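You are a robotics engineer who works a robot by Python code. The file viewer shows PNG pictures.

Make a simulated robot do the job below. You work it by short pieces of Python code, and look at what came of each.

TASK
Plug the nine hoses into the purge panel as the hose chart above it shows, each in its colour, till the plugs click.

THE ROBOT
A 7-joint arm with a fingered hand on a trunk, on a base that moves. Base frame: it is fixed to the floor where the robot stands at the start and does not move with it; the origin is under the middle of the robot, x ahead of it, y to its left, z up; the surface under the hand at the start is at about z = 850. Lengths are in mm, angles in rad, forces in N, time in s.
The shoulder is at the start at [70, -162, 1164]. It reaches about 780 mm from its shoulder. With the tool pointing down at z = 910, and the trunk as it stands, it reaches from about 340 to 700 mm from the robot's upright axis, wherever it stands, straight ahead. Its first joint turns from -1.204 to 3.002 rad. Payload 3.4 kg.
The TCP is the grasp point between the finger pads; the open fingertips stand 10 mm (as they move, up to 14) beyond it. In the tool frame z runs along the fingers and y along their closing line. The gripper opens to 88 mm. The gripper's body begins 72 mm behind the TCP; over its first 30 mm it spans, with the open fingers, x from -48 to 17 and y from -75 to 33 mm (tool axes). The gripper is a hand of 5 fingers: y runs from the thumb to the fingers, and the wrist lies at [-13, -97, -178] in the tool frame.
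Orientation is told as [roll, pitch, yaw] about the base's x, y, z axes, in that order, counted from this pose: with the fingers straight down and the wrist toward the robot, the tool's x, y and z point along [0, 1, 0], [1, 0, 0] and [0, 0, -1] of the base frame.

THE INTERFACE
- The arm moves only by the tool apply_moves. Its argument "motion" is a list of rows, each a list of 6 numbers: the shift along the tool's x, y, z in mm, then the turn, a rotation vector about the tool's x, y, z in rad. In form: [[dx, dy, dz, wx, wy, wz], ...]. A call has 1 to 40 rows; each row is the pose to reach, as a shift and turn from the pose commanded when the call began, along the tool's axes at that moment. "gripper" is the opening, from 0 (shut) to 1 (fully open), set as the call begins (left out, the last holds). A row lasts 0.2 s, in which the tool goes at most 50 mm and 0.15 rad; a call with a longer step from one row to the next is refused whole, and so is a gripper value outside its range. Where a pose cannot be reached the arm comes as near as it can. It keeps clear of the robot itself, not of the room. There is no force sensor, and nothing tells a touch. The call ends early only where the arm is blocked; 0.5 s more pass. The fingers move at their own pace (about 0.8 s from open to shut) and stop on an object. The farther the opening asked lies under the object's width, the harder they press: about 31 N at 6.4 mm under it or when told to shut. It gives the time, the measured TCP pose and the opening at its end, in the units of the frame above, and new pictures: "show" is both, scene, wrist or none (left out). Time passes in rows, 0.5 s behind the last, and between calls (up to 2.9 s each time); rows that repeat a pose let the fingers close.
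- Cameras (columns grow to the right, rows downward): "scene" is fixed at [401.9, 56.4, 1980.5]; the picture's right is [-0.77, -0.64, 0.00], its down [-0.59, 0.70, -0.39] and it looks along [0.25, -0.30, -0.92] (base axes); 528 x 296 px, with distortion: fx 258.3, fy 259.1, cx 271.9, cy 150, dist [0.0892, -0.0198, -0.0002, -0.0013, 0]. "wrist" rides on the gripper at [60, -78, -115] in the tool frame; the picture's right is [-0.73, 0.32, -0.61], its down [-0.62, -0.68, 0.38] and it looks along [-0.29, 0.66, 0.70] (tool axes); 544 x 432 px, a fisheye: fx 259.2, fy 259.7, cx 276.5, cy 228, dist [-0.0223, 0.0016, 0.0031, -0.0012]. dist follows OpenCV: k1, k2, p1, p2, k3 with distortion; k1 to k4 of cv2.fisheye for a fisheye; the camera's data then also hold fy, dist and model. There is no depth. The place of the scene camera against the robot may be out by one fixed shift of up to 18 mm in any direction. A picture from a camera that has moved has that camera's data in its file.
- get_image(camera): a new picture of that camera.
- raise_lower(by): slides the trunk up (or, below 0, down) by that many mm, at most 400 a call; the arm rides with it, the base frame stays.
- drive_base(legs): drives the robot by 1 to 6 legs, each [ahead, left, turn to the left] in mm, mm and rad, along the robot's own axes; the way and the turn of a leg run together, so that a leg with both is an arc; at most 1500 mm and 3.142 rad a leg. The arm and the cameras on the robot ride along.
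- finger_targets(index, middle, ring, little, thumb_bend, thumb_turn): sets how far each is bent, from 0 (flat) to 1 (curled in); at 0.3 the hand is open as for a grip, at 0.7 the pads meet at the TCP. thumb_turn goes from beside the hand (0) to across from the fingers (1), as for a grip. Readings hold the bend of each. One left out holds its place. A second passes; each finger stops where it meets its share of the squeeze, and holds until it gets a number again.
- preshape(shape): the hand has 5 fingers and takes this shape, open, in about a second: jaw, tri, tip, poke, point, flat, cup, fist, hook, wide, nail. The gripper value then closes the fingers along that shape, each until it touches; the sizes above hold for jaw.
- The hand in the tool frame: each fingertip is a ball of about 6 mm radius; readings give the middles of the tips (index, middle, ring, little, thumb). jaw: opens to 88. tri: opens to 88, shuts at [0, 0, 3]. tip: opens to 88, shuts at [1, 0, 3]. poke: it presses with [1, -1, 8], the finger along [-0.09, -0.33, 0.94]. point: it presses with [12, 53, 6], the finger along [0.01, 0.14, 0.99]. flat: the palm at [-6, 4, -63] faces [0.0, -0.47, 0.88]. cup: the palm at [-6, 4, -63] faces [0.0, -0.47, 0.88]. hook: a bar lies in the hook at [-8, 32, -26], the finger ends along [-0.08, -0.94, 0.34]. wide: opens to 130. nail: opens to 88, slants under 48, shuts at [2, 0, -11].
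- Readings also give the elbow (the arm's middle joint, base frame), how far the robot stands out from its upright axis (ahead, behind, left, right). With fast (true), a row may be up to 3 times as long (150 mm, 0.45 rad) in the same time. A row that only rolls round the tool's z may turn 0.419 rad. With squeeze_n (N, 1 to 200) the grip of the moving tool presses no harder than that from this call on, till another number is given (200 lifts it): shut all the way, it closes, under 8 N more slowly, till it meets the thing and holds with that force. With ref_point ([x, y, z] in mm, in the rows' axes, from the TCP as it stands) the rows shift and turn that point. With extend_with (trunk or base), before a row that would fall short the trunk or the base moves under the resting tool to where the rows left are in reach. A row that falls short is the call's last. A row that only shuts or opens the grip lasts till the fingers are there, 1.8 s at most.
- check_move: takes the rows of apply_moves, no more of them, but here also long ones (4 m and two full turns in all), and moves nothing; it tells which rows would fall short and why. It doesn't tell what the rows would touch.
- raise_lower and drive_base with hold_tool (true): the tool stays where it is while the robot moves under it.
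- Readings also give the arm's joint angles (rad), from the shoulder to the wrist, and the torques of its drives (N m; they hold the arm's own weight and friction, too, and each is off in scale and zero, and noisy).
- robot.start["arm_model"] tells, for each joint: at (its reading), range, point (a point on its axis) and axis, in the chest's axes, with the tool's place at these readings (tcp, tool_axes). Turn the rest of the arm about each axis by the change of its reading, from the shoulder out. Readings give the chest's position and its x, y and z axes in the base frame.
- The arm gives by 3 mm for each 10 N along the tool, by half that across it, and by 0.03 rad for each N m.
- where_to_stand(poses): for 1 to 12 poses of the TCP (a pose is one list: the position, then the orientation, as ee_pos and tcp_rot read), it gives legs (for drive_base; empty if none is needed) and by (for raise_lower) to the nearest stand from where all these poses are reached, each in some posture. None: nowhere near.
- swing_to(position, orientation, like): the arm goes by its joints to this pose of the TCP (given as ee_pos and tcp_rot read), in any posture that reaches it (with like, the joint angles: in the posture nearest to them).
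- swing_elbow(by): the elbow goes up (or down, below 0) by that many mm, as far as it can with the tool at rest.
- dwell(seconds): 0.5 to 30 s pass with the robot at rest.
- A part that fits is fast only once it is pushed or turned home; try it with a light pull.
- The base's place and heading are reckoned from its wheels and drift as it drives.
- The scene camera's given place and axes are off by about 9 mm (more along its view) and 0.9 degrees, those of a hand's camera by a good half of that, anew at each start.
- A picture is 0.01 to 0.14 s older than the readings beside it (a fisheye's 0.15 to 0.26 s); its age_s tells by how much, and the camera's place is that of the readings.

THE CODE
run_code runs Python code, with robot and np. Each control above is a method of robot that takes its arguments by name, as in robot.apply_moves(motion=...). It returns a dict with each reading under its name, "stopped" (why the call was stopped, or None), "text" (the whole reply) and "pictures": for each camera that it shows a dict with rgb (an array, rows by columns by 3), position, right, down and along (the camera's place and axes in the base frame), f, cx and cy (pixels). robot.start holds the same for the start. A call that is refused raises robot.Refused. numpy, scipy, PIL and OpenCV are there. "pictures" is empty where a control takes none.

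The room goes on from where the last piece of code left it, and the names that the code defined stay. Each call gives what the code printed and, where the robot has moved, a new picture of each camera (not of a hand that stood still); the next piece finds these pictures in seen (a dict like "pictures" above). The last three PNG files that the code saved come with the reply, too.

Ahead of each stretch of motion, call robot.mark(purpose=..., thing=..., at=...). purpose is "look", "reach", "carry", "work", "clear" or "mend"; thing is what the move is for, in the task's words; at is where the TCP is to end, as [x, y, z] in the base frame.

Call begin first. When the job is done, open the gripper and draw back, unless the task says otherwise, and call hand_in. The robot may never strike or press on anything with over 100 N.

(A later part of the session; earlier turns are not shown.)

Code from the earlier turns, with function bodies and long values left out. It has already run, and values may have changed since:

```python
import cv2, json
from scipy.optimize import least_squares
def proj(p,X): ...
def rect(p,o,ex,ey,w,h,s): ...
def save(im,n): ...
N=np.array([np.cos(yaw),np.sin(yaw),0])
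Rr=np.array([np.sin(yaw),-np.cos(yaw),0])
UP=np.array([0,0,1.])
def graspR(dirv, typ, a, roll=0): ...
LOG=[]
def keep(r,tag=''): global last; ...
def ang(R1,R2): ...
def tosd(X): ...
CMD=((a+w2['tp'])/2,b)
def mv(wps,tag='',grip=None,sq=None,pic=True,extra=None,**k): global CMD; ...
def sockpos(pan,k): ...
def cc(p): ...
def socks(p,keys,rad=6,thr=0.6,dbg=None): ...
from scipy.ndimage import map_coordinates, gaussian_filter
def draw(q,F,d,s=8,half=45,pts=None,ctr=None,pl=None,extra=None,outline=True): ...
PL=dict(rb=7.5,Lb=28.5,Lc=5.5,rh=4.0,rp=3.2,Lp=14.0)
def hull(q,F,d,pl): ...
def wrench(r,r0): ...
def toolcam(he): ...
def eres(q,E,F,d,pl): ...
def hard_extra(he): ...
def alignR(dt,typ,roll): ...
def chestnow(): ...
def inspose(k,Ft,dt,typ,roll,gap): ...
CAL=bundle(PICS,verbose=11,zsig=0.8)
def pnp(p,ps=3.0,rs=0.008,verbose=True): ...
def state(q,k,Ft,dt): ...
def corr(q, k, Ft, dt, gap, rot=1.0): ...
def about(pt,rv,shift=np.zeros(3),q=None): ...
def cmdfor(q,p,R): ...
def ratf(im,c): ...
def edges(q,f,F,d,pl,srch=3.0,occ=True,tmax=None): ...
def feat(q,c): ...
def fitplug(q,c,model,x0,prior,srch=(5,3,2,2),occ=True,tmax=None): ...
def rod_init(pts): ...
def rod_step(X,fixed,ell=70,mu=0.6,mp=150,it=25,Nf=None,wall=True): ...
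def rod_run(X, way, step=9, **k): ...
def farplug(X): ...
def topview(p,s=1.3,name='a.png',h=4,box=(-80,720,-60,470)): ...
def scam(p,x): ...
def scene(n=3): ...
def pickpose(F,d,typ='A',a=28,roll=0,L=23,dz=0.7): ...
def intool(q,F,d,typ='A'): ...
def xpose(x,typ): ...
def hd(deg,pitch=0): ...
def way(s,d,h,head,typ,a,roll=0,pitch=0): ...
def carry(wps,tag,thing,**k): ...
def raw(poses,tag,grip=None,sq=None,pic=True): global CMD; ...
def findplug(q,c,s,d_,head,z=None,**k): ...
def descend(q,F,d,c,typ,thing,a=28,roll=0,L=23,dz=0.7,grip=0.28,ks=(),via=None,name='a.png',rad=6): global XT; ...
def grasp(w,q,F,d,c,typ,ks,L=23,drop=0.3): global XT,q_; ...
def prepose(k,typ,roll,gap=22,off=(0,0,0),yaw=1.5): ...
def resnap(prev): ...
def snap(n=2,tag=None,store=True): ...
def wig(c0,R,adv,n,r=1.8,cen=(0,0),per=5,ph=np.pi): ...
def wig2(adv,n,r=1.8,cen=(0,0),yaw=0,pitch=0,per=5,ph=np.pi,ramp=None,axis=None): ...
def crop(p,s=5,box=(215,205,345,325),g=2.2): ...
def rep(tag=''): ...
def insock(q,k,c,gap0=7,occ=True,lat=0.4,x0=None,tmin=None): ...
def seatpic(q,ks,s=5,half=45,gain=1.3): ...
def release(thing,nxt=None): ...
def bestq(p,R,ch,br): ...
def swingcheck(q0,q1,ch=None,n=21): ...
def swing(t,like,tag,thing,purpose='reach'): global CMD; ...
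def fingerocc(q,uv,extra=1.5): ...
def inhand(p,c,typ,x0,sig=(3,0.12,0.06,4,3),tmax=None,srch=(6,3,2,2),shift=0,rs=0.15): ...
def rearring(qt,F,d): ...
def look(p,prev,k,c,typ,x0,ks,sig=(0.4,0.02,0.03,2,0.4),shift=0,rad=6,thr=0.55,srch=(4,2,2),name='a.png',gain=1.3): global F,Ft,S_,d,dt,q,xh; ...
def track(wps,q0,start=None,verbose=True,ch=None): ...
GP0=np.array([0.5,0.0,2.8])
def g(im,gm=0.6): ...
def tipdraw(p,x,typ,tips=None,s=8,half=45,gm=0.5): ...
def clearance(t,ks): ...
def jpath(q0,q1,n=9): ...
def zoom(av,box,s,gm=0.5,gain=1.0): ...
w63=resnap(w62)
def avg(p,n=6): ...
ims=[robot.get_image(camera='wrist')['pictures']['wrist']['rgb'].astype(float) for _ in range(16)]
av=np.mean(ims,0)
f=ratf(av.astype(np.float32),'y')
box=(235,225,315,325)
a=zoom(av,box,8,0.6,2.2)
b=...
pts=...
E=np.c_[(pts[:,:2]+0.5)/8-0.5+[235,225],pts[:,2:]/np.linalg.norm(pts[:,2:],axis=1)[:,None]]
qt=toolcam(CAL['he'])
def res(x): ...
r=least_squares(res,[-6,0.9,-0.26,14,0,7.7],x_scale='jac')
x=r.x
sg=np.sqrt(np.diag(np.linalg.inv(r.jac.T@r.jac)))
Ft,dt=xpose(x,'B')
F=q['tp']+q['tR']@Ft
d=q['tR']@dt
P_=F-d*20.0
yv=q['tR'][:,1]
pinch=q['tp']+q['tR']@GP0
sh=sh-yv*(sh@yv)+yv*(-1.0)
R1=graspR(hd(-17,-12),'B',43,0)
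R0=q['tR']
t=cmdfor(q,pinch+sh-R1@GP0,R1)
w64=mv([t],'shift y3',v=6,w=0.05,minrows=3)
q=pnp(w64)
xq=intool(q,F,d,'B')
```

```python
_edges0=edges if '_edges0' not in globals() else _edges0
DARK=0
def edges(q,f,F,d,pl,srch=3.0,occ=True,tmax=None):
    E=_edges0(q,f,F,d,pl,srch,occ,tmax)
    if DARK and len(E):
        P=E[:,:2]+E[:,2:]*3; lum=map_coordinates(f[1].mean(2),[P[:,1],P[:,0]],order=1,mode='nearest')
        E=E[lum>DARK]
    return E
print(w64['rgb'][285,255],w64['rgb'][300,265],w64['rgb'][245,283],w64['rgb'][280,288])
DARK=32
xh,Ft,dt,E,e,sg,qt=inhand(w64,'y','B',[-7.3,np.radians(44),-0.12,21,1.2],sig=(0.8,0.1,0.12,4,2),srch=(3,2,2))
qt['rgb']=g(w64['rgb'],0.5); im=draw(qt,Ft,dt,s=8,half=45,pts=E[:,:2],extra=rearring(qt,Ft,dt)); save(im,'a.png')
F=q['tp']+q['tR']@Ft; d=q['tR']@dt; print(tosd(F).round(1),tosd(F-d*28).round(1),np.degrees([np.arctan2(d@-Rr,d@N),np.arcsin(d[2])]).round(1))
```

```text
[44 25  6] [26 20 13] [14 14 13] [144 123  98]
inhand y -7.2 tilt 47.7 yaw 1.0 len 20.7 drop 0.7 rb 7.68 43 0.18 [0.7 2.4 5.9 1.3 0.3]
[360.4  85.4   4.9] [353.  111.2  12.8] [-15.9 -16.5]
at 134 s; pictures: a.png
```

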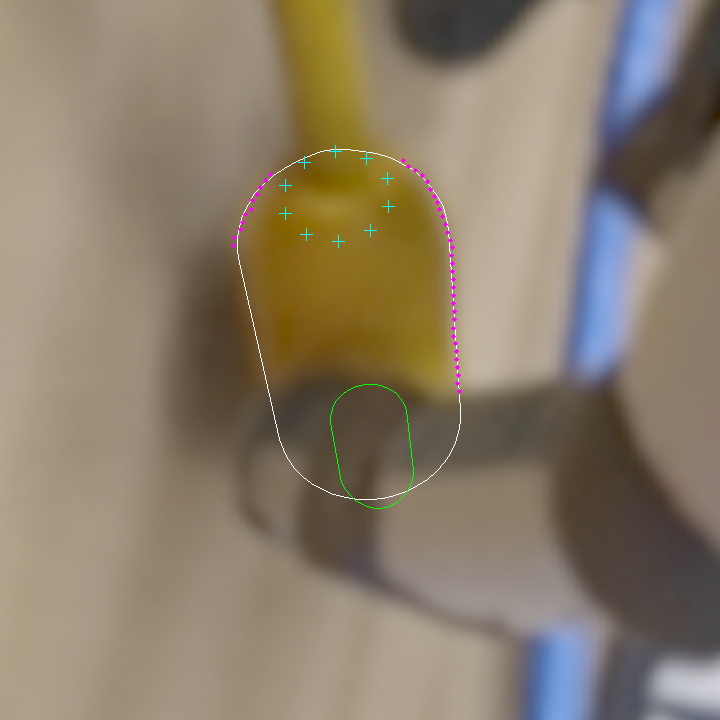

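```python
pinch=q['tp']+q['tR']@GP0
t=about(pinch,q['tR'][:,1]*np.radians(-3),shift=-UP*1.7+q['tR'][:,1]*(-1.0),q=q)
print(np.degrees(np.arcsin((t[1]@CMD[1].T@q['tR']).T@d)).round(1))
w65=mv([t],'narrow',grip=0.21,v=4,w=0.03,minrows=3,ease=False); print(last['shape'],last['bend'],last['fingertips'])
w65['dp']=w64['dp'].copy(); avg(w65); socks(w65,['L6','L7','L1','U2','U1','U3'],rad=6); q=pnp(w65); print('pinch',tosd(q['tp']+q['tR']@GP0).round(1))
w65['tips']=last['fingertips']; DARK=18
xh,Ft,dt,E,e,sg,qt=inhand(w65,'y','B',[last['fingertips'][4][1]+13.6,np.radians(43),-0.1,21,-0.7],sig=(0.8,0.1,0.12,4,2),srch=(4,3,2,2))
qt['rgb']=g(w65['rgb'],0.5); im=draw(qt,Ft,dt,s=8,half=45,pts=E[:,:2],extra=rearring(qt,Ft,dt)); save(np.hstack([im,tipdraw(w65,xh,'B')]),'a.png')
```

```text
[-39.3   1.   50.7]
narrow rows 3 stopped None err [-0.2  0.1 -0.9] [-0.9  0.8  0.4] [ 0.003 -0.001  0.003] gap 19.8 q [1.365, 1.88, -2.14, 1.546, 0.166, 0.239, 0.456] t 135.4
tip [0.66, 0.96, 0.97, 0.98, 0.63, 1.0] [[0.4, 12.3, 1.4], [-8.8, -1.8, -43.2], [-21.3, -6.0, -49.5], [-29.5, -7.4, -54.6], [-0.3, -10.1, 1.5]]
L6 0.92 [ 0.4 -0.7]; L7 0.92 [ 0.5 -0.7]; L1 0.81 [ 0.1 -0.7]; U2 0.86 [ 0.  -0.8]; U1 0.8 [ 0.  -0.8]; U3 0.89 [ 0.3 -0.8]; 
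pnp 6 rms 0.06 [-1.  -4.8 -3.1] [ -1.3   0.1 -10.6] sg [0.69 0.26 0.41]
pinch [348.7 101.6   9.9]
inhand y 2.5 tilt 46.7 yaw -7.6 len 24.4 drop 0.2 rb 8.09 41 0.2 [1.1 1.7 4.7 1.4 0.4]
at 135 s; pictures: scene, wrist, a.png
```

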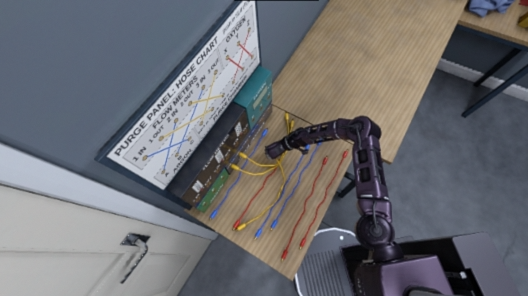

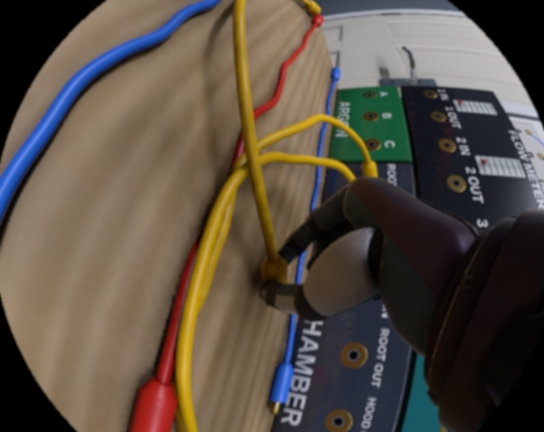

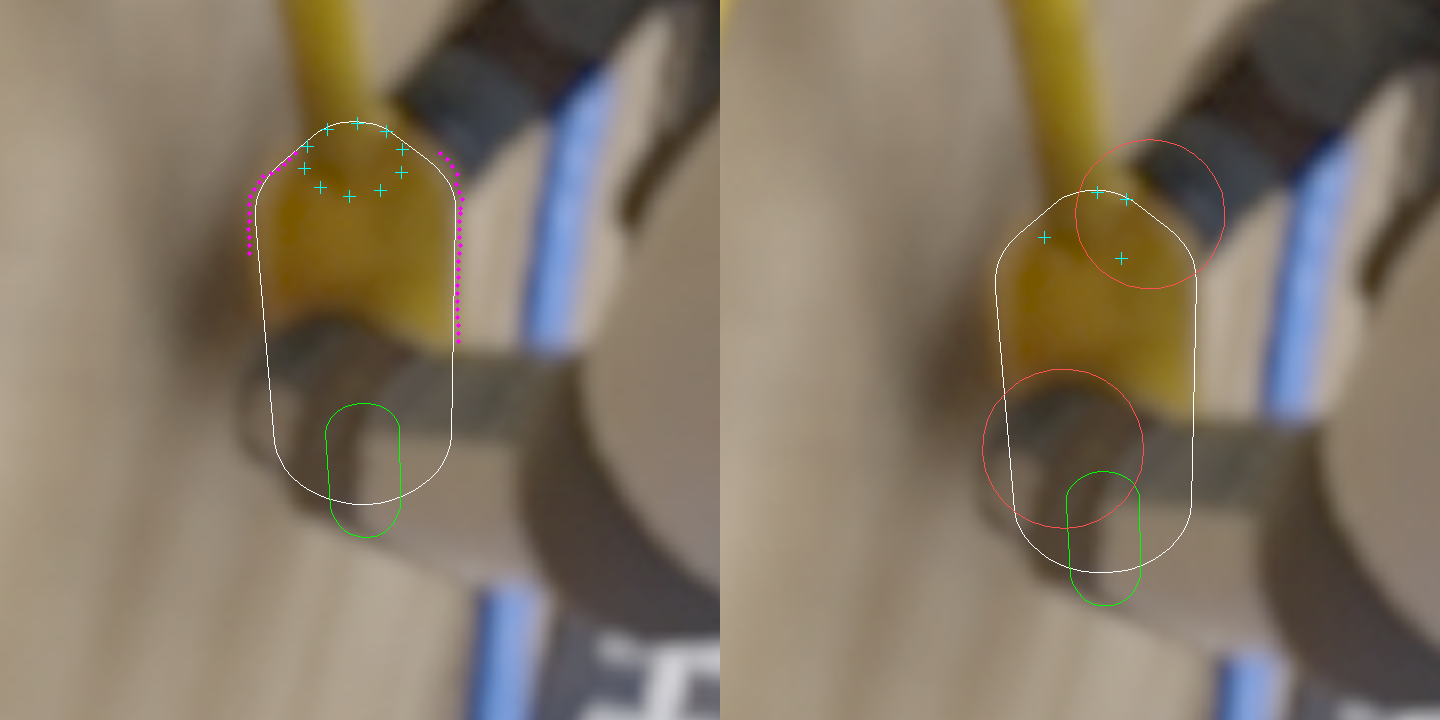

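```python
raw([CMD],'close',grip=0,sq=7,pic=False); print(last['bend'],last['fingertips'])
r=keep(robot.finger_targets(middle=0.775),'middle'); print(r['shape'],r['finger_gap'],r['bend'],r['fingertips'],r['clock'])
w66=resnap(w65); avg(w66); w66['tips']=last['fingertips']; DARK=18
ym=(last['fingertips'][4][1]+last['fingertips'][0][1])/2
xh,Ft,dt,E,e,sg,qt=inhand(w66,'y','B',[ym,np.radians(46),-0.03,22,-0.5],sig=(0.6,0.1,0.06,4,2),srch=(4,3,2,2))
qt['rgb']=g(w66['rgb'],0.5); im=draw(qt,Ft,dt,s=8,half=45,pts=E[:,:2],extra=rearring(qt,Ft,dt)); save(np.hstack([im,tipdraw(w66,xh,'B')]),'a.png')
```

```text
close rows 1 stopped None err s,d,h [-0.2  0.2 -0.8] None gap 13.6 t 136.2
[0.64, 1.0, 1.0, 1.0, 0.65, 1.0] [[1.6, 12.1, 3.8], [-7.7, -2.5, -48.4], [-20.7, -4.7, -53.0], [-30.1, -6.4, -59.1], [-0.1, -10.9, 2.1]]
fingers 7.8 [0.64, 0.97, 1.0, 1.0, 0.65, 1.0] [[1.6, 12.1, 3.8], [-7.8, -1.6, -45.2], [-20.9, -4.4, -55.4], [-31.3, -4.5, -58.4], [-0.1, -10.9, 2.1]] 137.2
inhand y 0.4 tilt 46.6 yaw -2.4 len 21.2 drop -0.3 rb 7.87 36 0.13 [0.6 0.9 0.1 0.9 0.3]
at 137 s; pictures: scene, wrist, a.png
```

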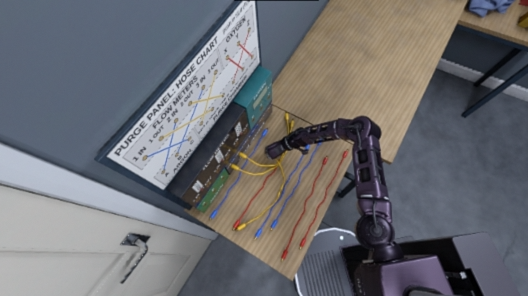

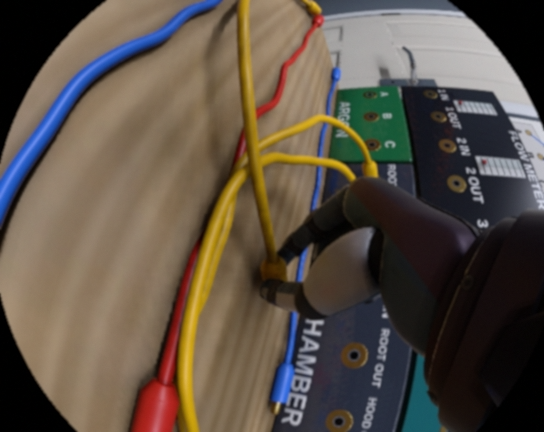

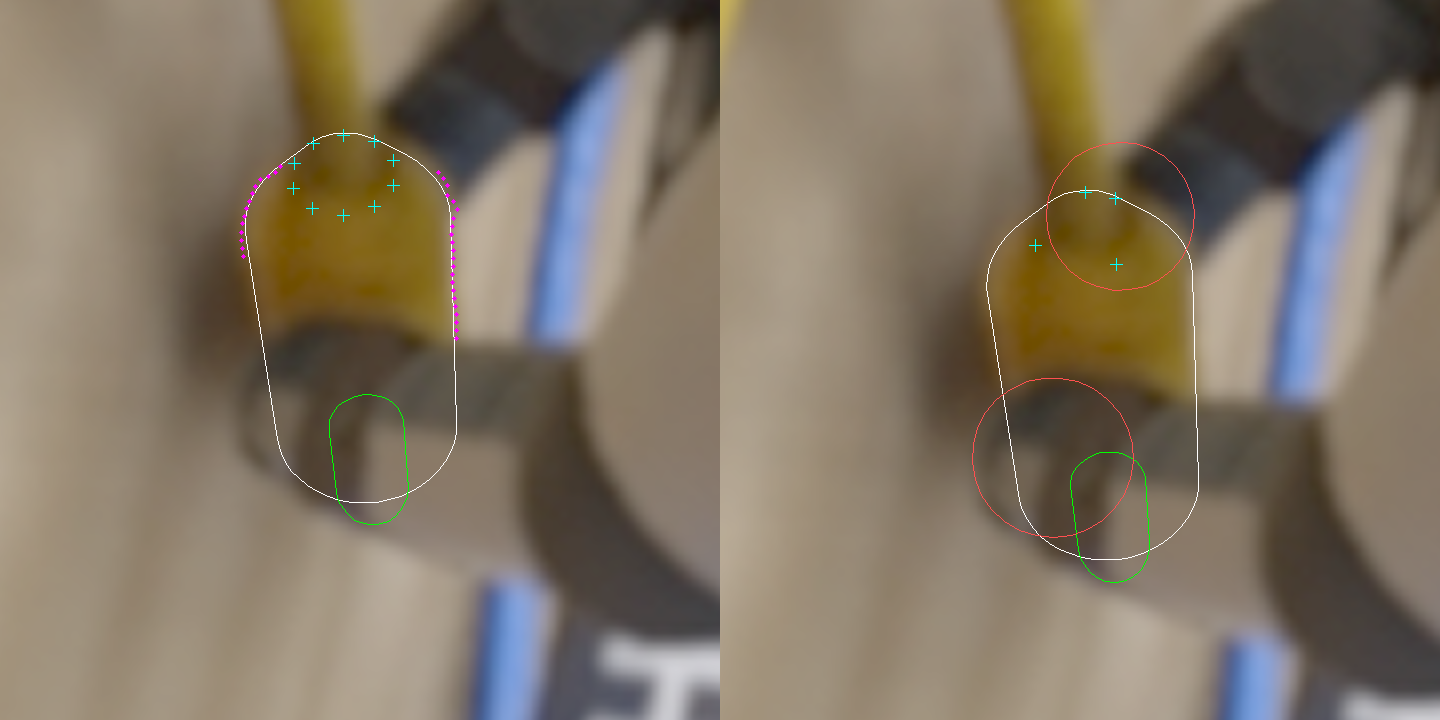

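```python
XT=xh[:5].copy(); XT[2]=-0.02; XT[1]-=np.radians(1.5)
Ft,dt=xpose(XT,'B'); roll=-8
t=inspose('L5',Ft,dt,'B',roll,25)
wps=[way(340,92,40,-9,'B',41,-4),t]
track(wps,last['joint angles'])
w67=carry(wps,'pre L5','yellow hose plug for TRAIL IN',v=24,w=0.08,sq=10)
print(last['bend'],last['fingertips']); FREE=last
avg(w67); w67['tips']=last['fingertips']; ym=(last['fingertips'][4][1]+last['fingertips'][0][1])/2
w67['dp']=w65['dp']*0.5; socks(w67,['L5','L6','L0','L1','L2','U0','U1','U2','U6'],rad=9); q=pnp(w67); DARK=0
xh,Ft,dt,E,e,sg,qt=inhand(w67,'y','B',[ym,XT[1],-0.02,XT[3],-0.5],sig=(0.6,0.1,0.06,2,2),srch=(4,3,2,2))
F,d,S_=state(q,'L5',Ft,dt)
qt['rgb']=g(w67['rgb'],0.5); im=draw(qt,Ft,dt,s=8,half=45,pts=E[:,:2],extra=rearring(qt,Ft,dt)); save(np.hstack([im,tipdraw(w67,xh,'B')]),'a.png')
```

```text
end [ 1.19  1.79 -1.87  1.41 -0.1   0.41  0.42] margin 0.48 max step 0.1 J6 0.24 0.41 err 0.0
pre L5 rows 7 stopped None err [ 0.7 -1.5  0.3] [ 0.2 -1.8 -2.3] [ 0.002  0.003 -0.002] gap 7.8 q [1.164, 1.794, -1.841, 1.417, -0.08, 0.401, 0.407] t 139.0
[0.64, 0.92, 1.0, 1.0, 0.64, 1.0] [[1.6, 12.1, 3.8], [-6.7, -2.9, -38.6], [-20.9, -4.4, -55.4], [-31.3, -4.5, -58.4], [1.1, -11.8, 2.1]]
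L5 0 None; L6 0.94 [ 3.7 -2. ]; L0 0 None; L1 0.7 [ 0. -1.]; L2 0 None; U0 0.67 [-0.5 -1.3]; U1 0.7 [-0.6 -1.3]; U2 0.8 [-0.5 -1.1]; U6 0.37 [ 0.6 -3.2]; 
pnp 5 rms 0.07 [-2.  -5.  -2.3] [  4.5  -1.4 -13.5] sg [0.92 0.22 0.36]
inhand y 0.4 tilt 49.4 yaw -2.4 len 20.8 drop -0.1 rb 7.40 39 0.31 [0.6 1.4 3.3 0.9 0.2]
L5 tip (right,out,up) [ 8.  14.4 -6.7] face [ 7.4 28.3 -5.7] dir deg right,up [ 2.6 -4.1]
at 139 s; pictures: scene, wrist, a.png
```

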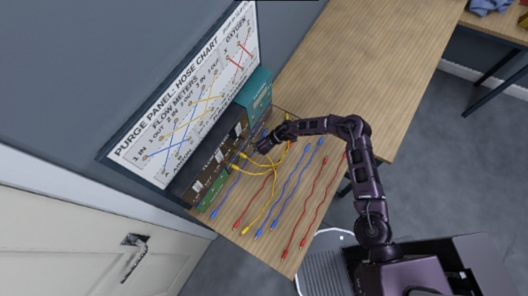

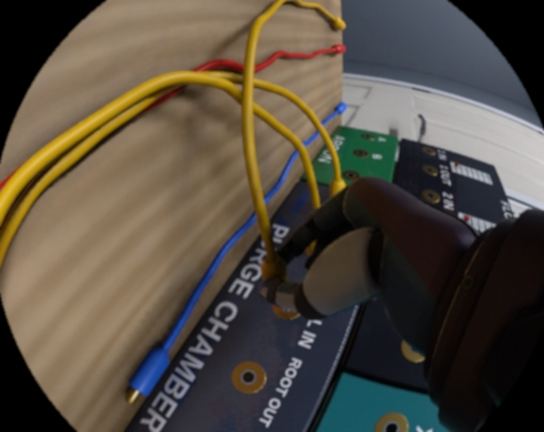

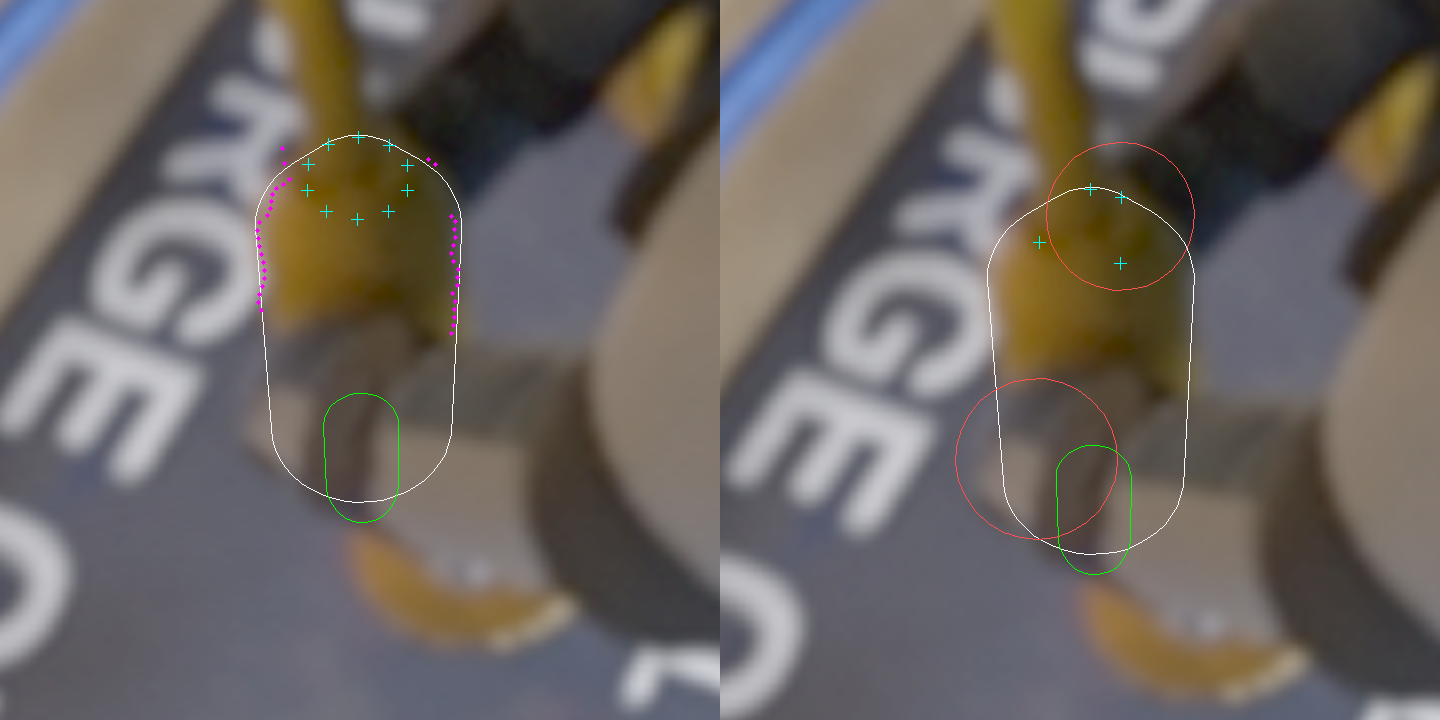

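```python
def avgf(n=12): return np.mean([robot.get_image(camera='wrist')['pictures']['wrist']['rgb'].astype(float) for _ in range(n)],0)
av=avgf(16)
def chroma(av,c):
    L=(av/255.)**2.2
    if c=='y': v=0.5*(L[...,0]+L[...,1])-L[...,2]*1.0
    if c=='r': v=L[...,0]-L[...,1]
    if c=='b': v=L[...,2]-L[...,0]
    return v
box=(240,235,320,325)
ch_=chroma(av,'y'); sub=ch_[box[1]:box[3],box[0]:box[2]]
b=cv2.resize((np.sign(sub)*np.abs(sub)**0.5*900+60).astype(np.float32),None,fx=8,fy=8,interpolation=cv2.INTER_CUBIC).clip(0,255).astype(np.uint8)
a=zoom(av,box,8,0.6,2.5)
qt=toolcam(CAL['he'])
def outline(im,qq,F,d,box,s,col=(255,0,0)):
    H=hull(qq,F,d,PL); h=cv2.convexHull((((H-[box[0],box[1]])+0.5)*s-0.5).round().astype(np.int32)); cv2.polylines(im,[h],True,col,1); return im
b=np.dstack([b]*3).copy()
Fa,da=xpose([0.3,np.radians(45),-0.03,21,-0.8],'B')
save(np.hstack([outline(a.copy(),qt,Fa,da,box,8,(255,255,255)),outline(b,qt,Fa,da,box,8)]),'a.png')
```

```text
at 139 s; pictures: a.png
```

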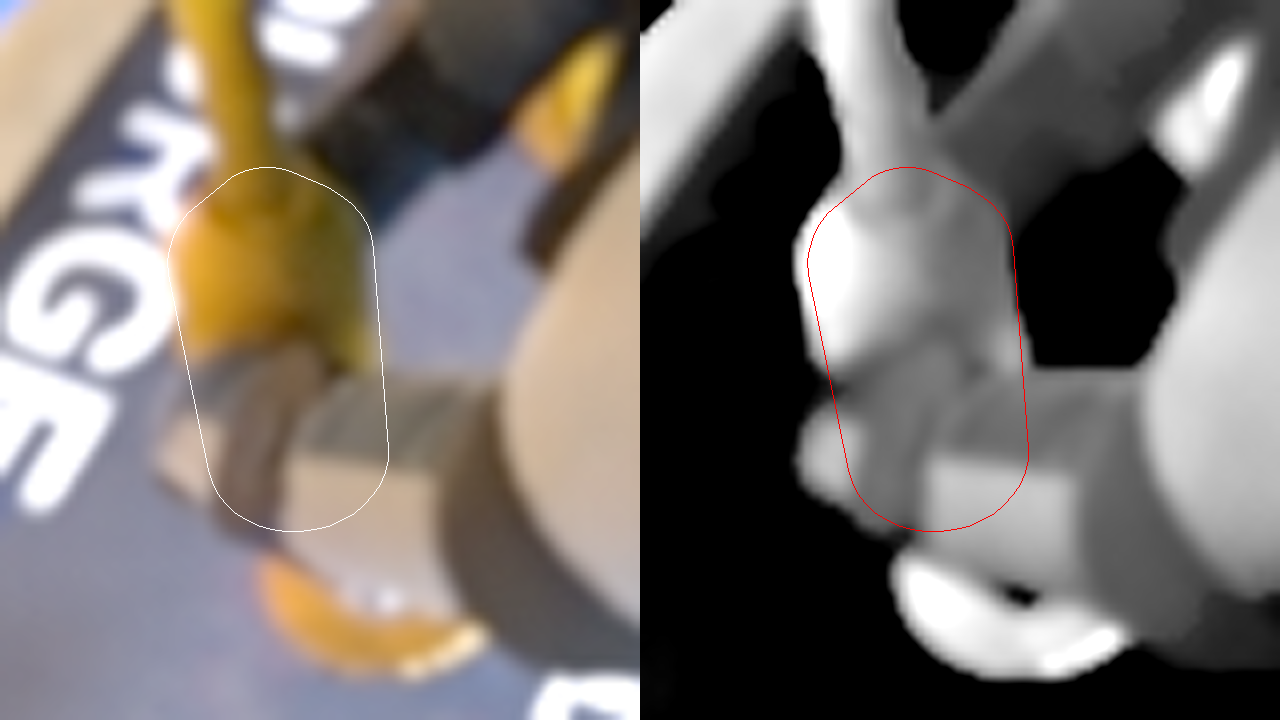

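```python
xh=np.array([0.3,np.radians(45.5),-0.03,21,-0.6]); Ft,dt=xpose(xh,'B'); F,d,S_=state(q,'L5',Ft,dt)
def rings(q,ks,av,s=6,half=26,gm=0.6,gain=1.6,R=9.3):
    out=[]
    for k in ks:
        S=sockpos(CAL['pan'],k); c=proj(q,S)[0]; x0,y0=c-half
        M=np.array([[s,0,-s*x0],[0,s,-s*y0]],np.float32); im=cv2.warpAffine(np.clip(255*(gain*av/255.)**gm,0,255).astype(np.uint8),M,(int(2*half*s),int(2*half*s)),flags=cv2.INTER_CUBIC)
        th=np.linspace(0,2*np.pi,40)
        for r_ in (R,3.2):
            U=((proj(q,S+r_*(np.outer(np.cos(th),Rr)+np.outer(np.sin(th),UP)))-[x0,y0])*s).round().astype(np.int32); cv2.polylines(im,[U],True,(0,255,255),1)
        out.append(im)
    return np.hstack(out)
save(rings(q,['L5','L6','U5','U6'],av),'a.png')
```

```text
L5 tip (right,out,up) [ 7.3 14.  -3.9] face [ 7.  28.  -3.8] dir deg right,up [ 1.4 -0.3]
at 139 s; pictures: a.png
```

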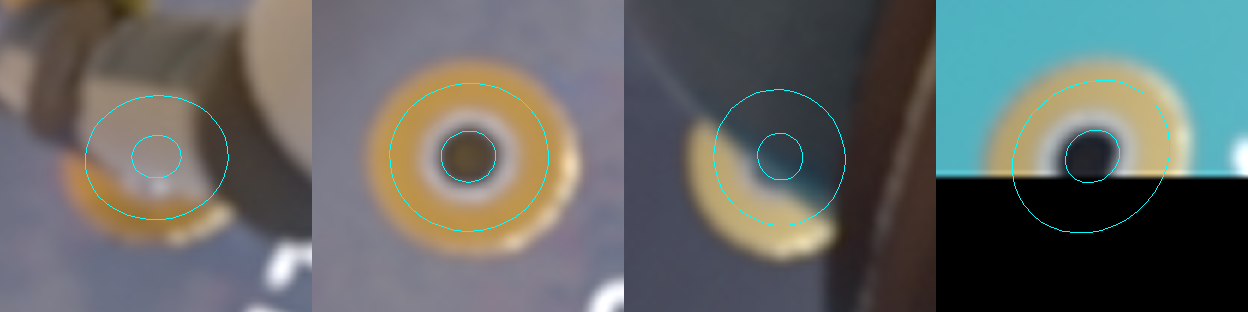

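```python
t=corr(q,'L5',Ft,dt,17.5)
robot.mark(purpose='work',thing='plug yellow hose into TRAIL IN',at=[float(v) for v in t[0]+N*18])
w68=mv([t],'near L5',v=6,w=0.03,minrows=3); print(last['bend'],last['fingertips']); FREE=last
av=avgf(12); w68['rgb']=av.round().astype(np.uint8); w68['tips']=last['fingertips']
w68['dp']=w67['dp'].copy(); socks(w68,['L6','L0','L1','U0','U1','U2','U6'],rad=6); q=pnp(w68)
F,d,S_=state(q,'L5',Ft,dt)
def handpic(av,x,typ='B',box=(240,235,320,325),c='y',gain=2.5):
    qt=toolcam(CAL['he']); Fa,da=xpose(x,typ); a=zoom(av,box,8,0.6,gain)
    return np.hstack([a,outline(a.copy(),qt,Fa,da,box,8,(255,255,255))])
save(handpic(av,xh),'a.png')
```

```text
near L5 rows 4 stopped None err [0.1 0.5 1.6] [-1.  -0.8 -0.3] [ 0.001  0.007 -0.004] gap 7.8 q [1.136, 1.766, -1.792, 1.384, -0.12, 0.428, 0.447] t 140.1
[0.64, 0.92, 1.0, 1.0, 0.64, 1.0] [[1.6, 12.1, 3.8], [-6.7, -2.9, -38.6], [-20.9, -4.4, -55.4], [-31.3, -4.5, -58.4], [1.1, -11.8, 2.1]]
L6 0.93 [ 1.3 -1.3]; L0 0.58 [1.4 0.9]; L1 0.63 [1.7 0.4]; U0 0.66 [1.1 0.7]; U1 0.76 [1.1 0.6]; U2 0.81 [1.2 0.3]; U6 0 None; 
pnp 5 rms 0.1 [-0.8 -6.2 -3.2] [ 0.6 -2.4 -7.2] sg [0.83 0.2  0.35]
L5 tip (right,out,up) [-0.2  3.4  0.8] face [-0.1 17.4  0.8] dir deg right,up [-0.2 -0.2]
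at 140 s; pictures: scene, wrist, a.png
```

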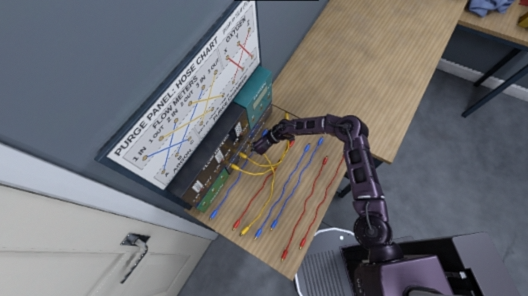

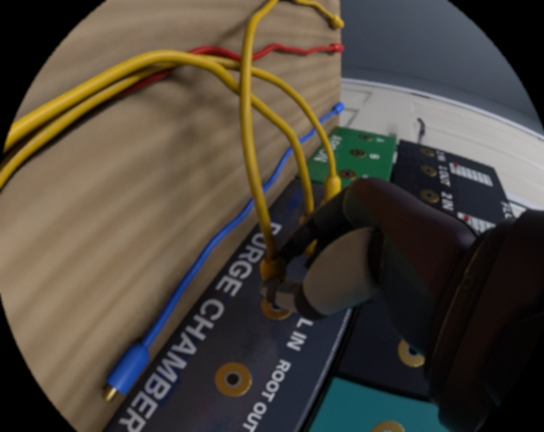

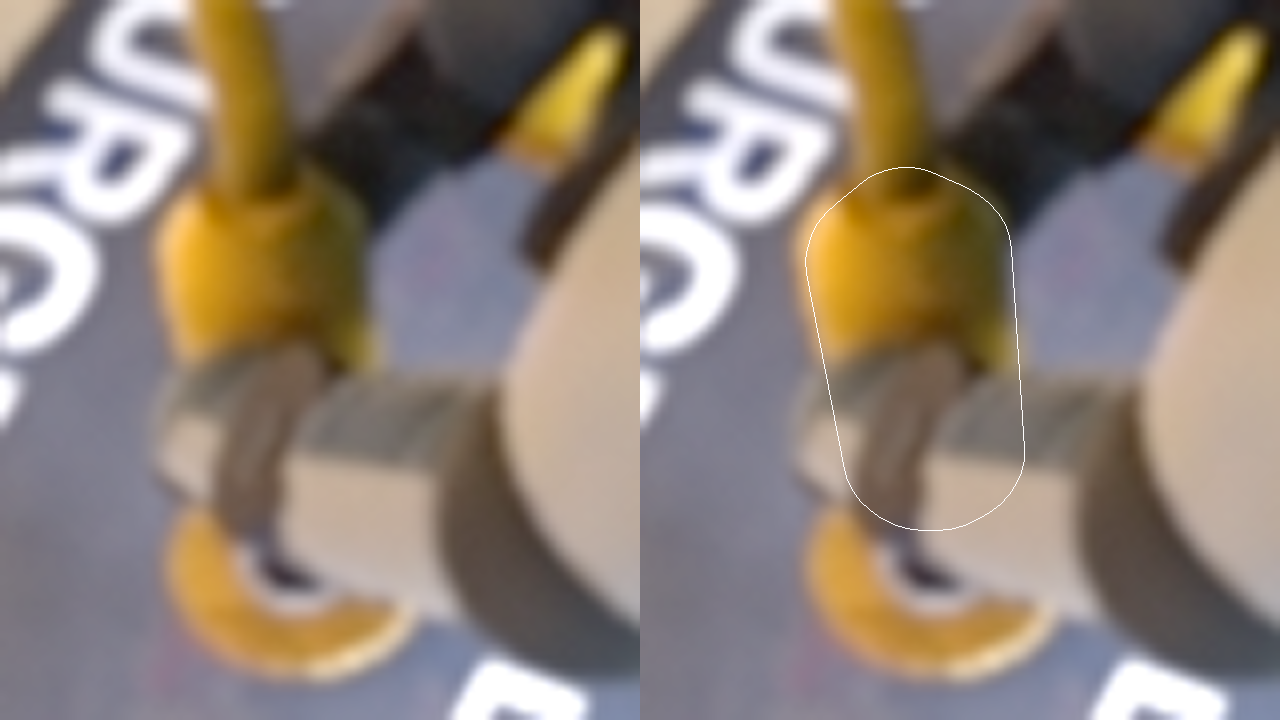

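```python
wb=dict(w68); wb['rgb']=np.clip(av*2.0,0,255).astype(np.uint8); DARK=0
x1,Ft1,dt1,E,e,sg,qt=inhand(wb,'y','B',[0.3,np.radians(44),-0.02,21,-0.6],sig=(0.5,0.1,0.05,1.5,2),srch=(3,2,2))
state(q,'L5',Ft1,dt1)
qt['rgb']=g(wb['rgb'],0.7); save(draw(qt,Ft1,dt1,s=8,half=45,pts=E[:,:2],extra=rearring(qt,Ft1,dt1)),'a.png')
pts=np.array([[160,270,-1,0],[166,320,-1,0.1],[176,355,-1,0.1],[366,250,1,0],[372,300,1,-0.1],[381,350,1,-0.1],[172,218,-0.85,-0.5],[195,192,-0.7,-0.7],[345,195,0.7,-0.7],[325,175,0.6,-0.8]],float)
E=np.c_[(pts[:,:2]+0.5)/8-0.5+[240,235],pts[:,2:]/np.linalg.norm(pts[:,2:],axis=1)[:,None]]
def res(x):
    F,d=xpose(x,'B'); return np.r_[eres(qt,E,F,d,dict(PL,rb=x[5]))/0.3,(x[0]-0.3)/0.5,(x[2]+0.02)/0.05,(x[5]-7.7)/0.15,(x[3]-21)/1.5]
r=least_squares(res,[0.3,0.78,-0.02,21,0,7.7],x_scale='jac'); x=r.x; print(x[0].round(1),np.degrees(x[1:3]).round(1),x[3:].round(1),r.fun.round(1)); state(q,'L5',*xpose(x,'B'))
```

```text
inhand y 0.4 tilt 47.6 yaw -1.1 len 19.8 drop -0.0 rb 7.78 48 0.19 [0.5 1.3 2.6 0.7 0.2]
L5 tip (right,out,up) [-0.3  4.6 -1.1] face [-0.2 18.6 -0.5] dir deg right,up [-0.5 -2.3]
0.3 [44.3 -1.4] [20.2 -0.4  7.9] [ 0.7 -1.6 -0.9  0.9  0.5 -1.1  1.1  0.5  0.2 -1.9 -0.  -0.1  1.1 -0.5]
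L5 tip (right,out,up) [-0.4  4.2  1.2] face [-0.2 18.2  1. ] dir deg right,up [-0.7  1. ]
at 140 s; pictures: a.png
```

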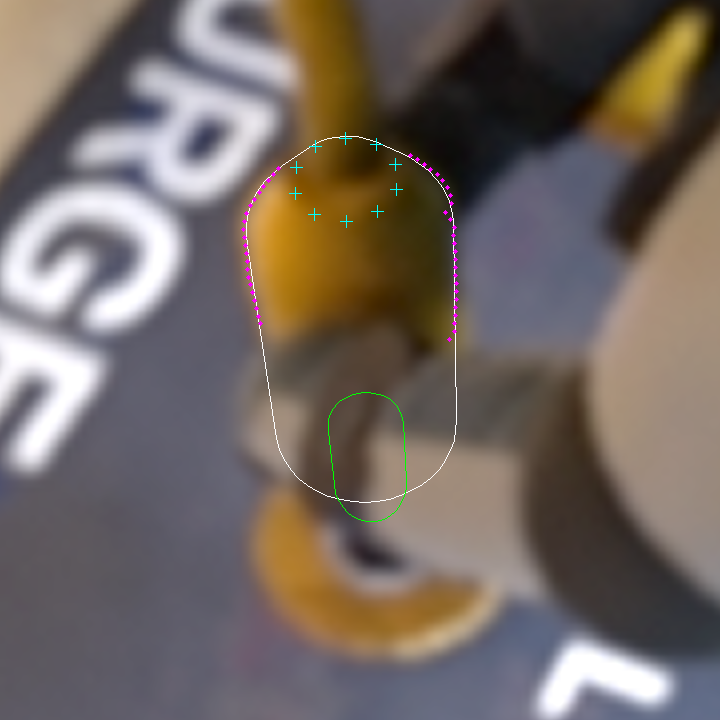

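```python
xh=np.array([0.3,np.radians(46),-0.02,20.2,-0.3]); Ft,dt=xpose(xh,'B')
w69=raw(wig2(9.5,5,r=0.8,ramp=4),'enter L5'); rep()
av=avgf(8); w69['rgb']=av.round().astype(np.uint8); w69['tips']=last['fingertips']
w69['dp']=w68['dp'].copy(); socks(w69,['L6','L0','L1','U0','U1','U2'],rad=6); q=pnp(w69)
F,d,S_=state(q,'L5',Ft,dt); save(handpic(av,xh),'a.png')
```

```text
enter L5 rows 5 stopped None err s,d,h [ 1.5  1.  -0.4] [ 1.6  2.9 -1.1] gap 7.7 t 141.6
     idx [1.6, 12.1, 3.8] thumb [2.1, -10.2, 2.4] F push,right,up [ 4.1 -1.4  0.5]
L6 0.94 [-3.9  1.3]; L0 0 None; L1 0.63 [-0.9 -0.6]; U0 0 None; U1 0.74 [-0.3 -0.2]; U2 0.79 [-0.6 -0. ]; 
pnp 4 rms 0.06 [ 0.3 -3.8 -2.2] [ 0.7 -5.7 -7.2] sg [1.1  0.25 0.45]
L5 tip (right,out,up) [-1.6 -5.2  0.4] face [-1.3  8.8  0.5] dir deg right,up [-1.1 -0.3]
at 142 s; pictures: scene, wrist, a.png
```

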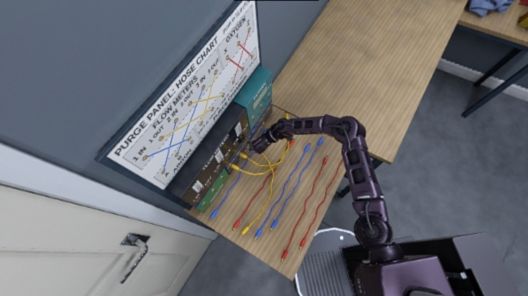

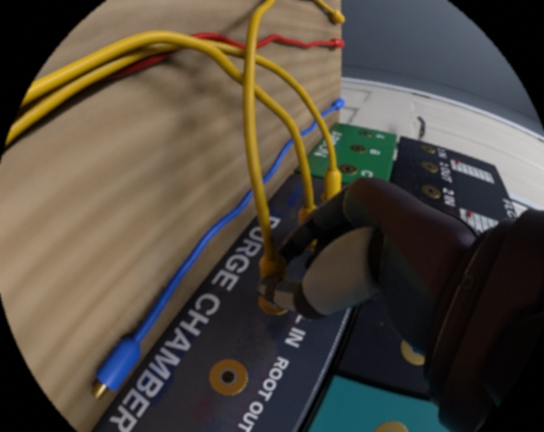

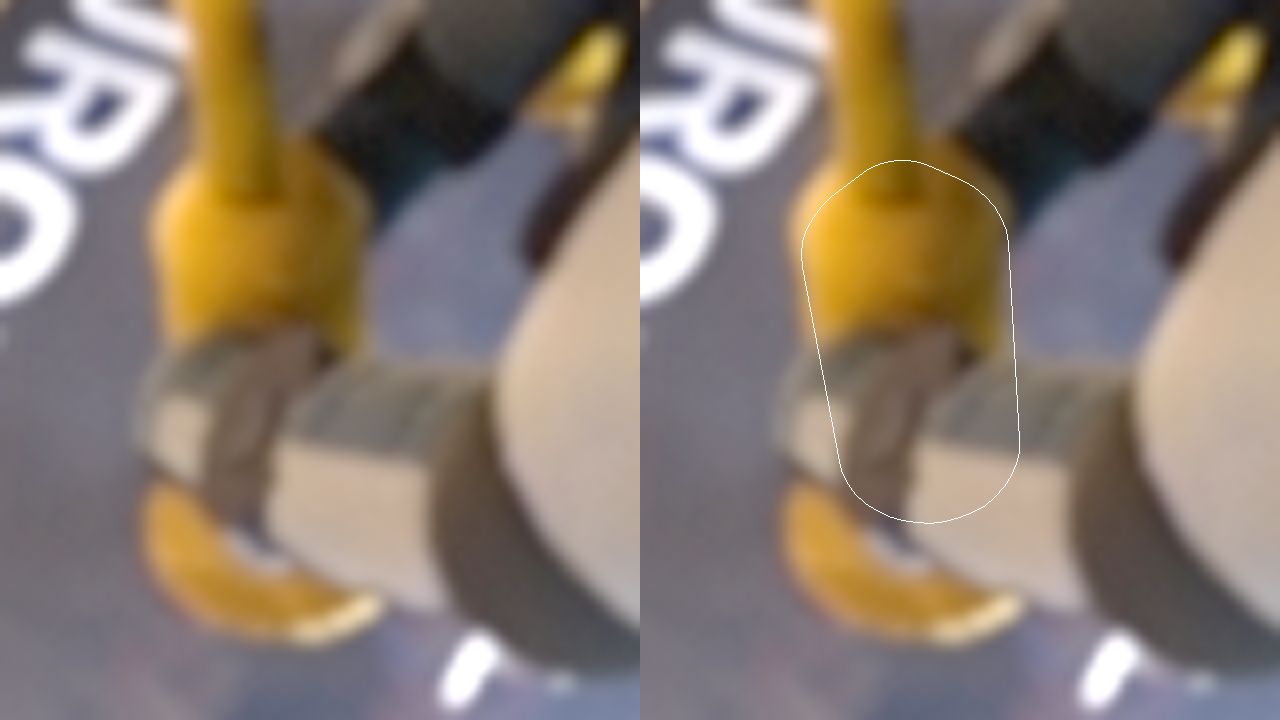

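```python
PRE=(CMD[0].copy(),CMD[1].copy())
w70=raw([CMD]+wig2(15,10,r=1.3,cen=(-3.8,0.0)),'push L5',grip=0,sq=200); rep()
av=avgf(8); w70['rgb']=av.round().astype(np.uint8); w70['tips']=last['fingertips']
w70['dp']=w69['dp'].copy(); socks(w70,['L6','L0','L1','U0','U1','U2'],rad=8); q=pnp(w70)
F,d,S_=state(q,'L5',Ft,dt)
def seatB(q,av,k,gaps=(0,),box=(240,220,320,320),gain=2.2):
    a=zoom(av,box,8,0.6,gain); out=[a]
    for gp in gaps: out.append(outline(a.copy(),q,sockpos(CAL['pan'],k)-N*gp,N,box,8,(255,255,255)))
    return np.hstack(out)
save(seatB(q,av,'L5'),'a.png')
```

```text
push L5 rows 11 stopped None err s,d,h [-0.3  8.2  1.3] [ 0.6  7.5 -0.3] gap 14.4 t 144.1
     idx [0.4, 15.1, 2.7] thumb [7.7, -3.8, -1.5] F push,right,up [14.9 -0.8 -0.8]
L6 0.96 [ 2.9 -1. ]; L0 0.65 [0.4 0.1]; L1 0.71 [0.3 0.3]; U0 0.61 [-0.3 -0.2]; U1 0.74 [-0.  -0.2]; U2 0.79 [-0.2 -0. ]; 
pnp 6 rms 0.11 [-1.6 -5.8 -2.3] [  0.3  -1.3 -11.4] sg [0.78 0.25 0.34]
L5 tip (right,out,up) [  2.4 -12.7   1.4] face [2.7 1.3 1.6] dir deg right,up [-1.4 -0.9]
at 144 s; pictures: scene, wrist, a.png
```

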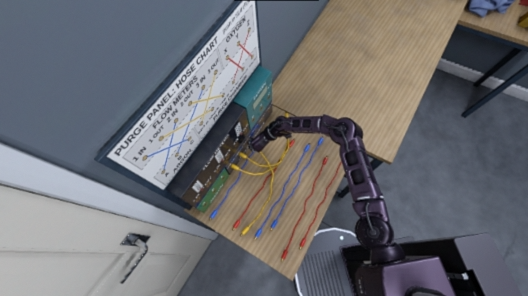

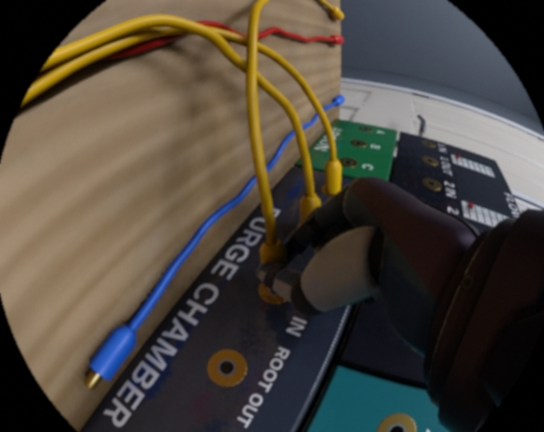

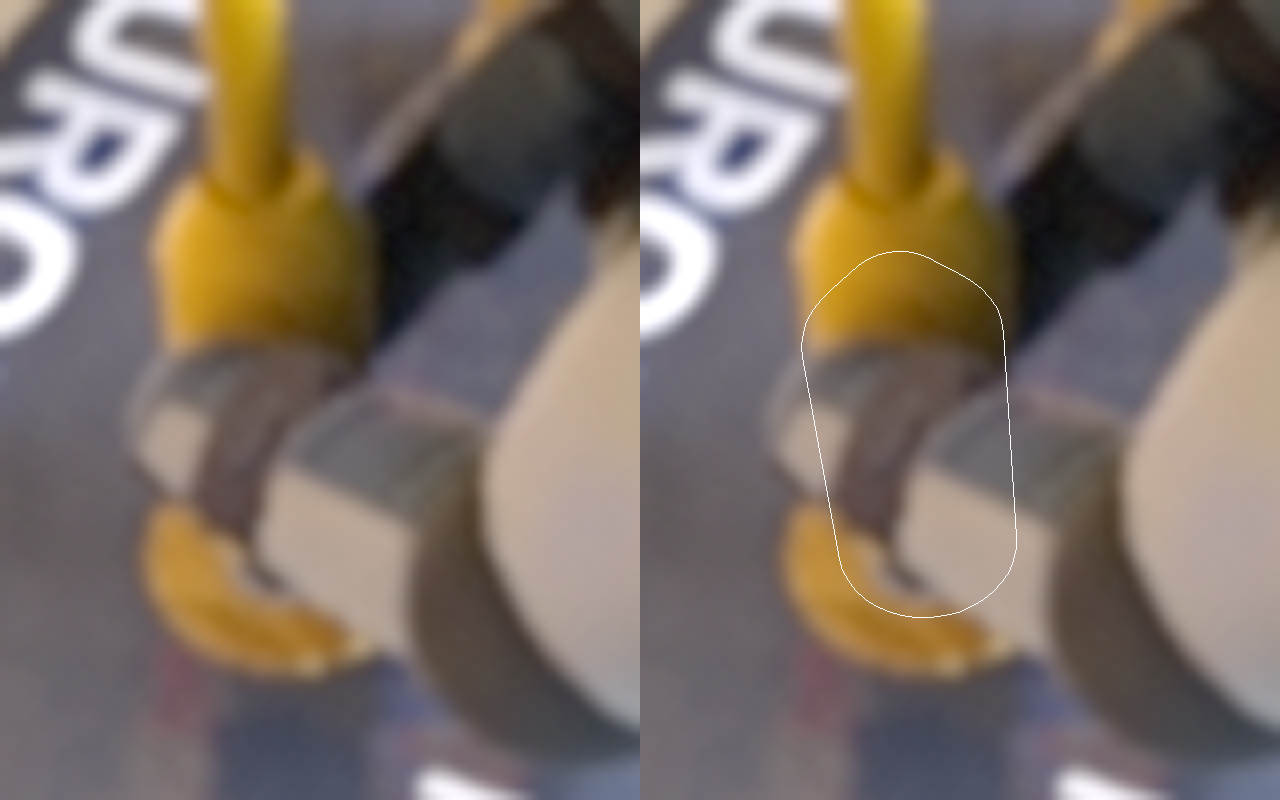

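```python
def manual(q,k,pts,box,s=8,gap0=7,rb=7.8,piv=0.0):
    pts=np.array(pts,float); E=np.c_[(pts[:,:2]+0.5)/s-0.5+[box[0],box[1]],pts[:,2:]/np.linalg.norm(pts[:,2:],axis=1)[:,None]]; S_=sockpos(CAL['pan'],k)
    def model(x):
        d=N+Rr*x[1]+UP*x[2]; d=d/np.linalg.norm(d); return S_+Rr*x[3]+UP*x[4]-d*x[0],d,dict(PL,rb=x[5])
    x0=np.array([gap0,0,0,0,0,rb]); r=least_squares(lambda x:np.r_[eres(q,E,*model(x))/0.3,(x-x0)/[6,.1,.1,.5,.5,.15]],x0,x_scale='jac'); x=r.x
    sg=np.sqrt(np.diag(np.linalg.inv(r.jac.T@r.jac)))
    print('gap',x[0].round(1),'deg right,up',np.degrees(x[1:3]).round(1),'lat',x[3:].round(1),'sg',(sg[:3]*[1,57,57]).round(1),r.fun[:len(E)].round(1)); return model(x)
box=(240,220,320,320)
F,d,pl=manual(q,'L5',[[154,260,-1,0],[160,310,-1,0.1],[166,345,-1,0.1],[168,212,-0.85,-0.5],[195,185,-0.7,-0.7],[378,260,1,0],[374,320,1,0],[352,200,0.8,-0.6],[322,165,0.6,-0.8]],box)
# where the tips say the axis is
tp=np.array(last['fingertips']); S_=sockpos(CAL['pan'],'L5')
for i in (0,4):
    X=q['tp']+q['tR']@tp[i]-S_; print(i,np.round([X@Rr,-X@N,X[2]],1))
save(outline(zoom(av,box,8,0.6,2.2),q,F,d,box,8,(255,255,255)),'a.png')
```

```text
gap 11.5 deg right,up [ 0.3 -2.1] lat [ 0.3 -0.2  7.9] sg [1.9 2.4 1.5] [-0.8 -0.9 -0.2  0.6  0.6 -1.2  0.5  2.  -2.6]
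0 [-11.4  22.1  -0.3]
4 [ 8.  29.4  0.2]
at 144 s; pictures: a.png
```

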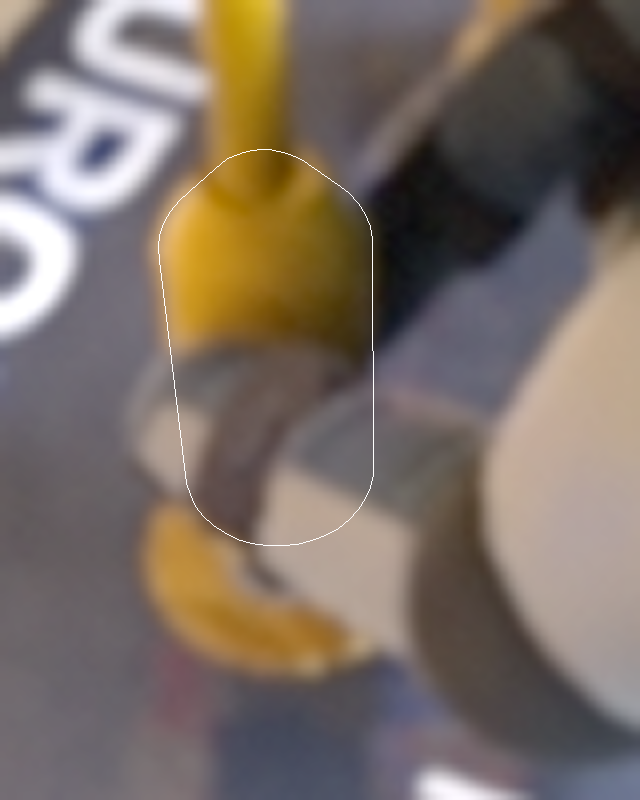

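```python
av=avgf(24); w70['rgb']=av.round().astype(np.uint8)
def mouth(p,k,s=14,H=15,gain=2.2):
    qq=cc(p); qq['rgb']=np.clip(255*(gain*p['rgb'].astype(float)/255)**0.6,0,255).astype(np.uint8); X=sockpos(CAL['pan'],k)
    im=rect(qq,X-Rr*H+UP*H,Rr,-UP,2*H,2*H,s).copy(); c=int(H*s)
    for r_ in (3.2,12): cv2.circle(im,(c,c),int(r_*s),(0,255,255),1)
    return im
save(np.hstack([mouth(w68,'L5'),mouth(w69,'L5'),mouth(w70,'L5'),mouth(w70,'L6')]),'a.png')
# force history of the earlier insertions
ref=None
for t_,r in LOG:
    if t_ in('near L4','near L3','ease','near L5'): ref=r
    if ref is not None and any(z in t_ for z in('L4','L3','ease','unload','slide','behind','squeeze')) :
        f=wrench(r,ref)[0]; print(t_,r['clock'],np.round([-f@N,f@Rr,f[2]],1),'d',round(tosd(np.array(r['ee_pos']))[1],1),r['fingertips'][0],r['fingertips'][4])
```

```text
squeeze y1 47.5 [11.1 21.3 12.5] d 69.2 [1.7, 10.0, 3.5] [-0.2, -11.9, 2.3]
pre L4 53.0 [-3.   1.6 -3.3] d 47.5 [1.7, 10.0, 3.5] [1.6, -11.3, 2.1]
near L4 54.1 [0. 0. 0.] d 44.4 [1.7, 10.0, 3.5] [1.6, -12.1, 2.1]
enter L4 55.6 [ 4.3 -0.9 -1.4] d 33.1 [1.7, 10.0, 3.5] [-2.3, -11.1, 1.9]
push L4 56.8 [ 8.6  0.4 -2.5] d 30.1 [-0.2, 10.5, 3.6] [-2.3, -9.7, 1.0]
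wiggle L4 58.9 [10.1  0.5 -2.2] d 28.0 [-0.2, 10.5, 3.6] [-1.2, -8.7, 1.3]
wiggle2 L4 61.4 [15.6  2.4  0.7] d 20.6 [-0.5, 13.4, 2.7] [-2.7, -7.5, 0.0]
pull L4 62.4 [-9.1  0.1 -0.9] d 25.7 [0.5, 11.3, 2.7] [1.1, -9.3, 1.0]
open L4 63.4 [-2.2  0.1 -1.3] d 30.7 [-0.1, 19.5, 3.4] [-0.1, -19.5, 3.0]
pre L3 73.3 [ 9.6 18.5  6.3] d 50.2 [3.8, 9.2, 3.2] [3.5, -11.1, 1.9]
near L3 74.9 [0. 0. 0.] d 42.9 [1.0, 9.6, 3.6] [3.5, -12.1, 1.8]
ease 75.9 [0. 0. 0.] d 44.5 [1.0, 9.6, 3.6] [1.7, -12.2, 2.6]
enter L3 77.4 [ 3.5  0.1 -1.2] d 37.9 [1.3, 11.6, 2.7] [0.8, -12.7, 1.8]
push L3 80.3 [18.4 -1.9 -0.1] d 23.5 [-0.6, 13.0, 3.3] [-7.3, -7.2, 0.1]
wiggle L3 82.2 [13.7  0.9 -1.6] d 23.0 [0.9, 14.6, 2.8] [-7.7, -5.4, -0.3]
unload 83.0 [-3.  -1.5  2. ] d 27.1 [-0.4, 13.7, 2.8] [-4.3, -7.1, -0.1]
slide back 84.0 [-5.8 -0.2 -0.1] d 33.0 [1.1, 10.8, 4.8] [-0.7, -11.6, 1.9]
push2 L3 86.4 [12.   0.9 -1.4] d 25.6 [0.2, 14.3, 2.8] [-10.1, -5.0, -1.0]
unload 87.1 [-1.3 -2.8  0. ] d 28.3 [0.8, 13.0, 3.2] [-6.2, -6.4, -0.6]
behind 88.6 [ 0.1 -0.5 -0.6] d 48.9 [0.4, 17.3, 2.6] [0.6, -17.6, 3.1]
fork L3 91.7 [ 3.2 -0.3 -0.9] d 35.4 [-0.1, 11.1, 4.2] [-0.9, -12.4, 3.2]
squeeze 92.5 [ 2.3 -1.4 -1.6] d 35.2 [1.1, 9.9, 3.7] [-2.5, -10.1, 1.9]
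push3 L3 94.3 [12.1 -1.9 -2. ] d 31.7 [0.2, 13.9, 4.2] [-4.1, -6.7, 0.8]
push4 L3 96.5 [12.4 -1.7 -3.8] d 27.9 [0.2, 13.9, 4.2] [-1.7, -6.2, 1.0]
pull L3 97.7 [-6.4 -3.9  1.4] d 28.9 [1.4, 14.1, 3.4] [-4.1, -5.9, 1.1]
at 144 s; pictures: a.png
```

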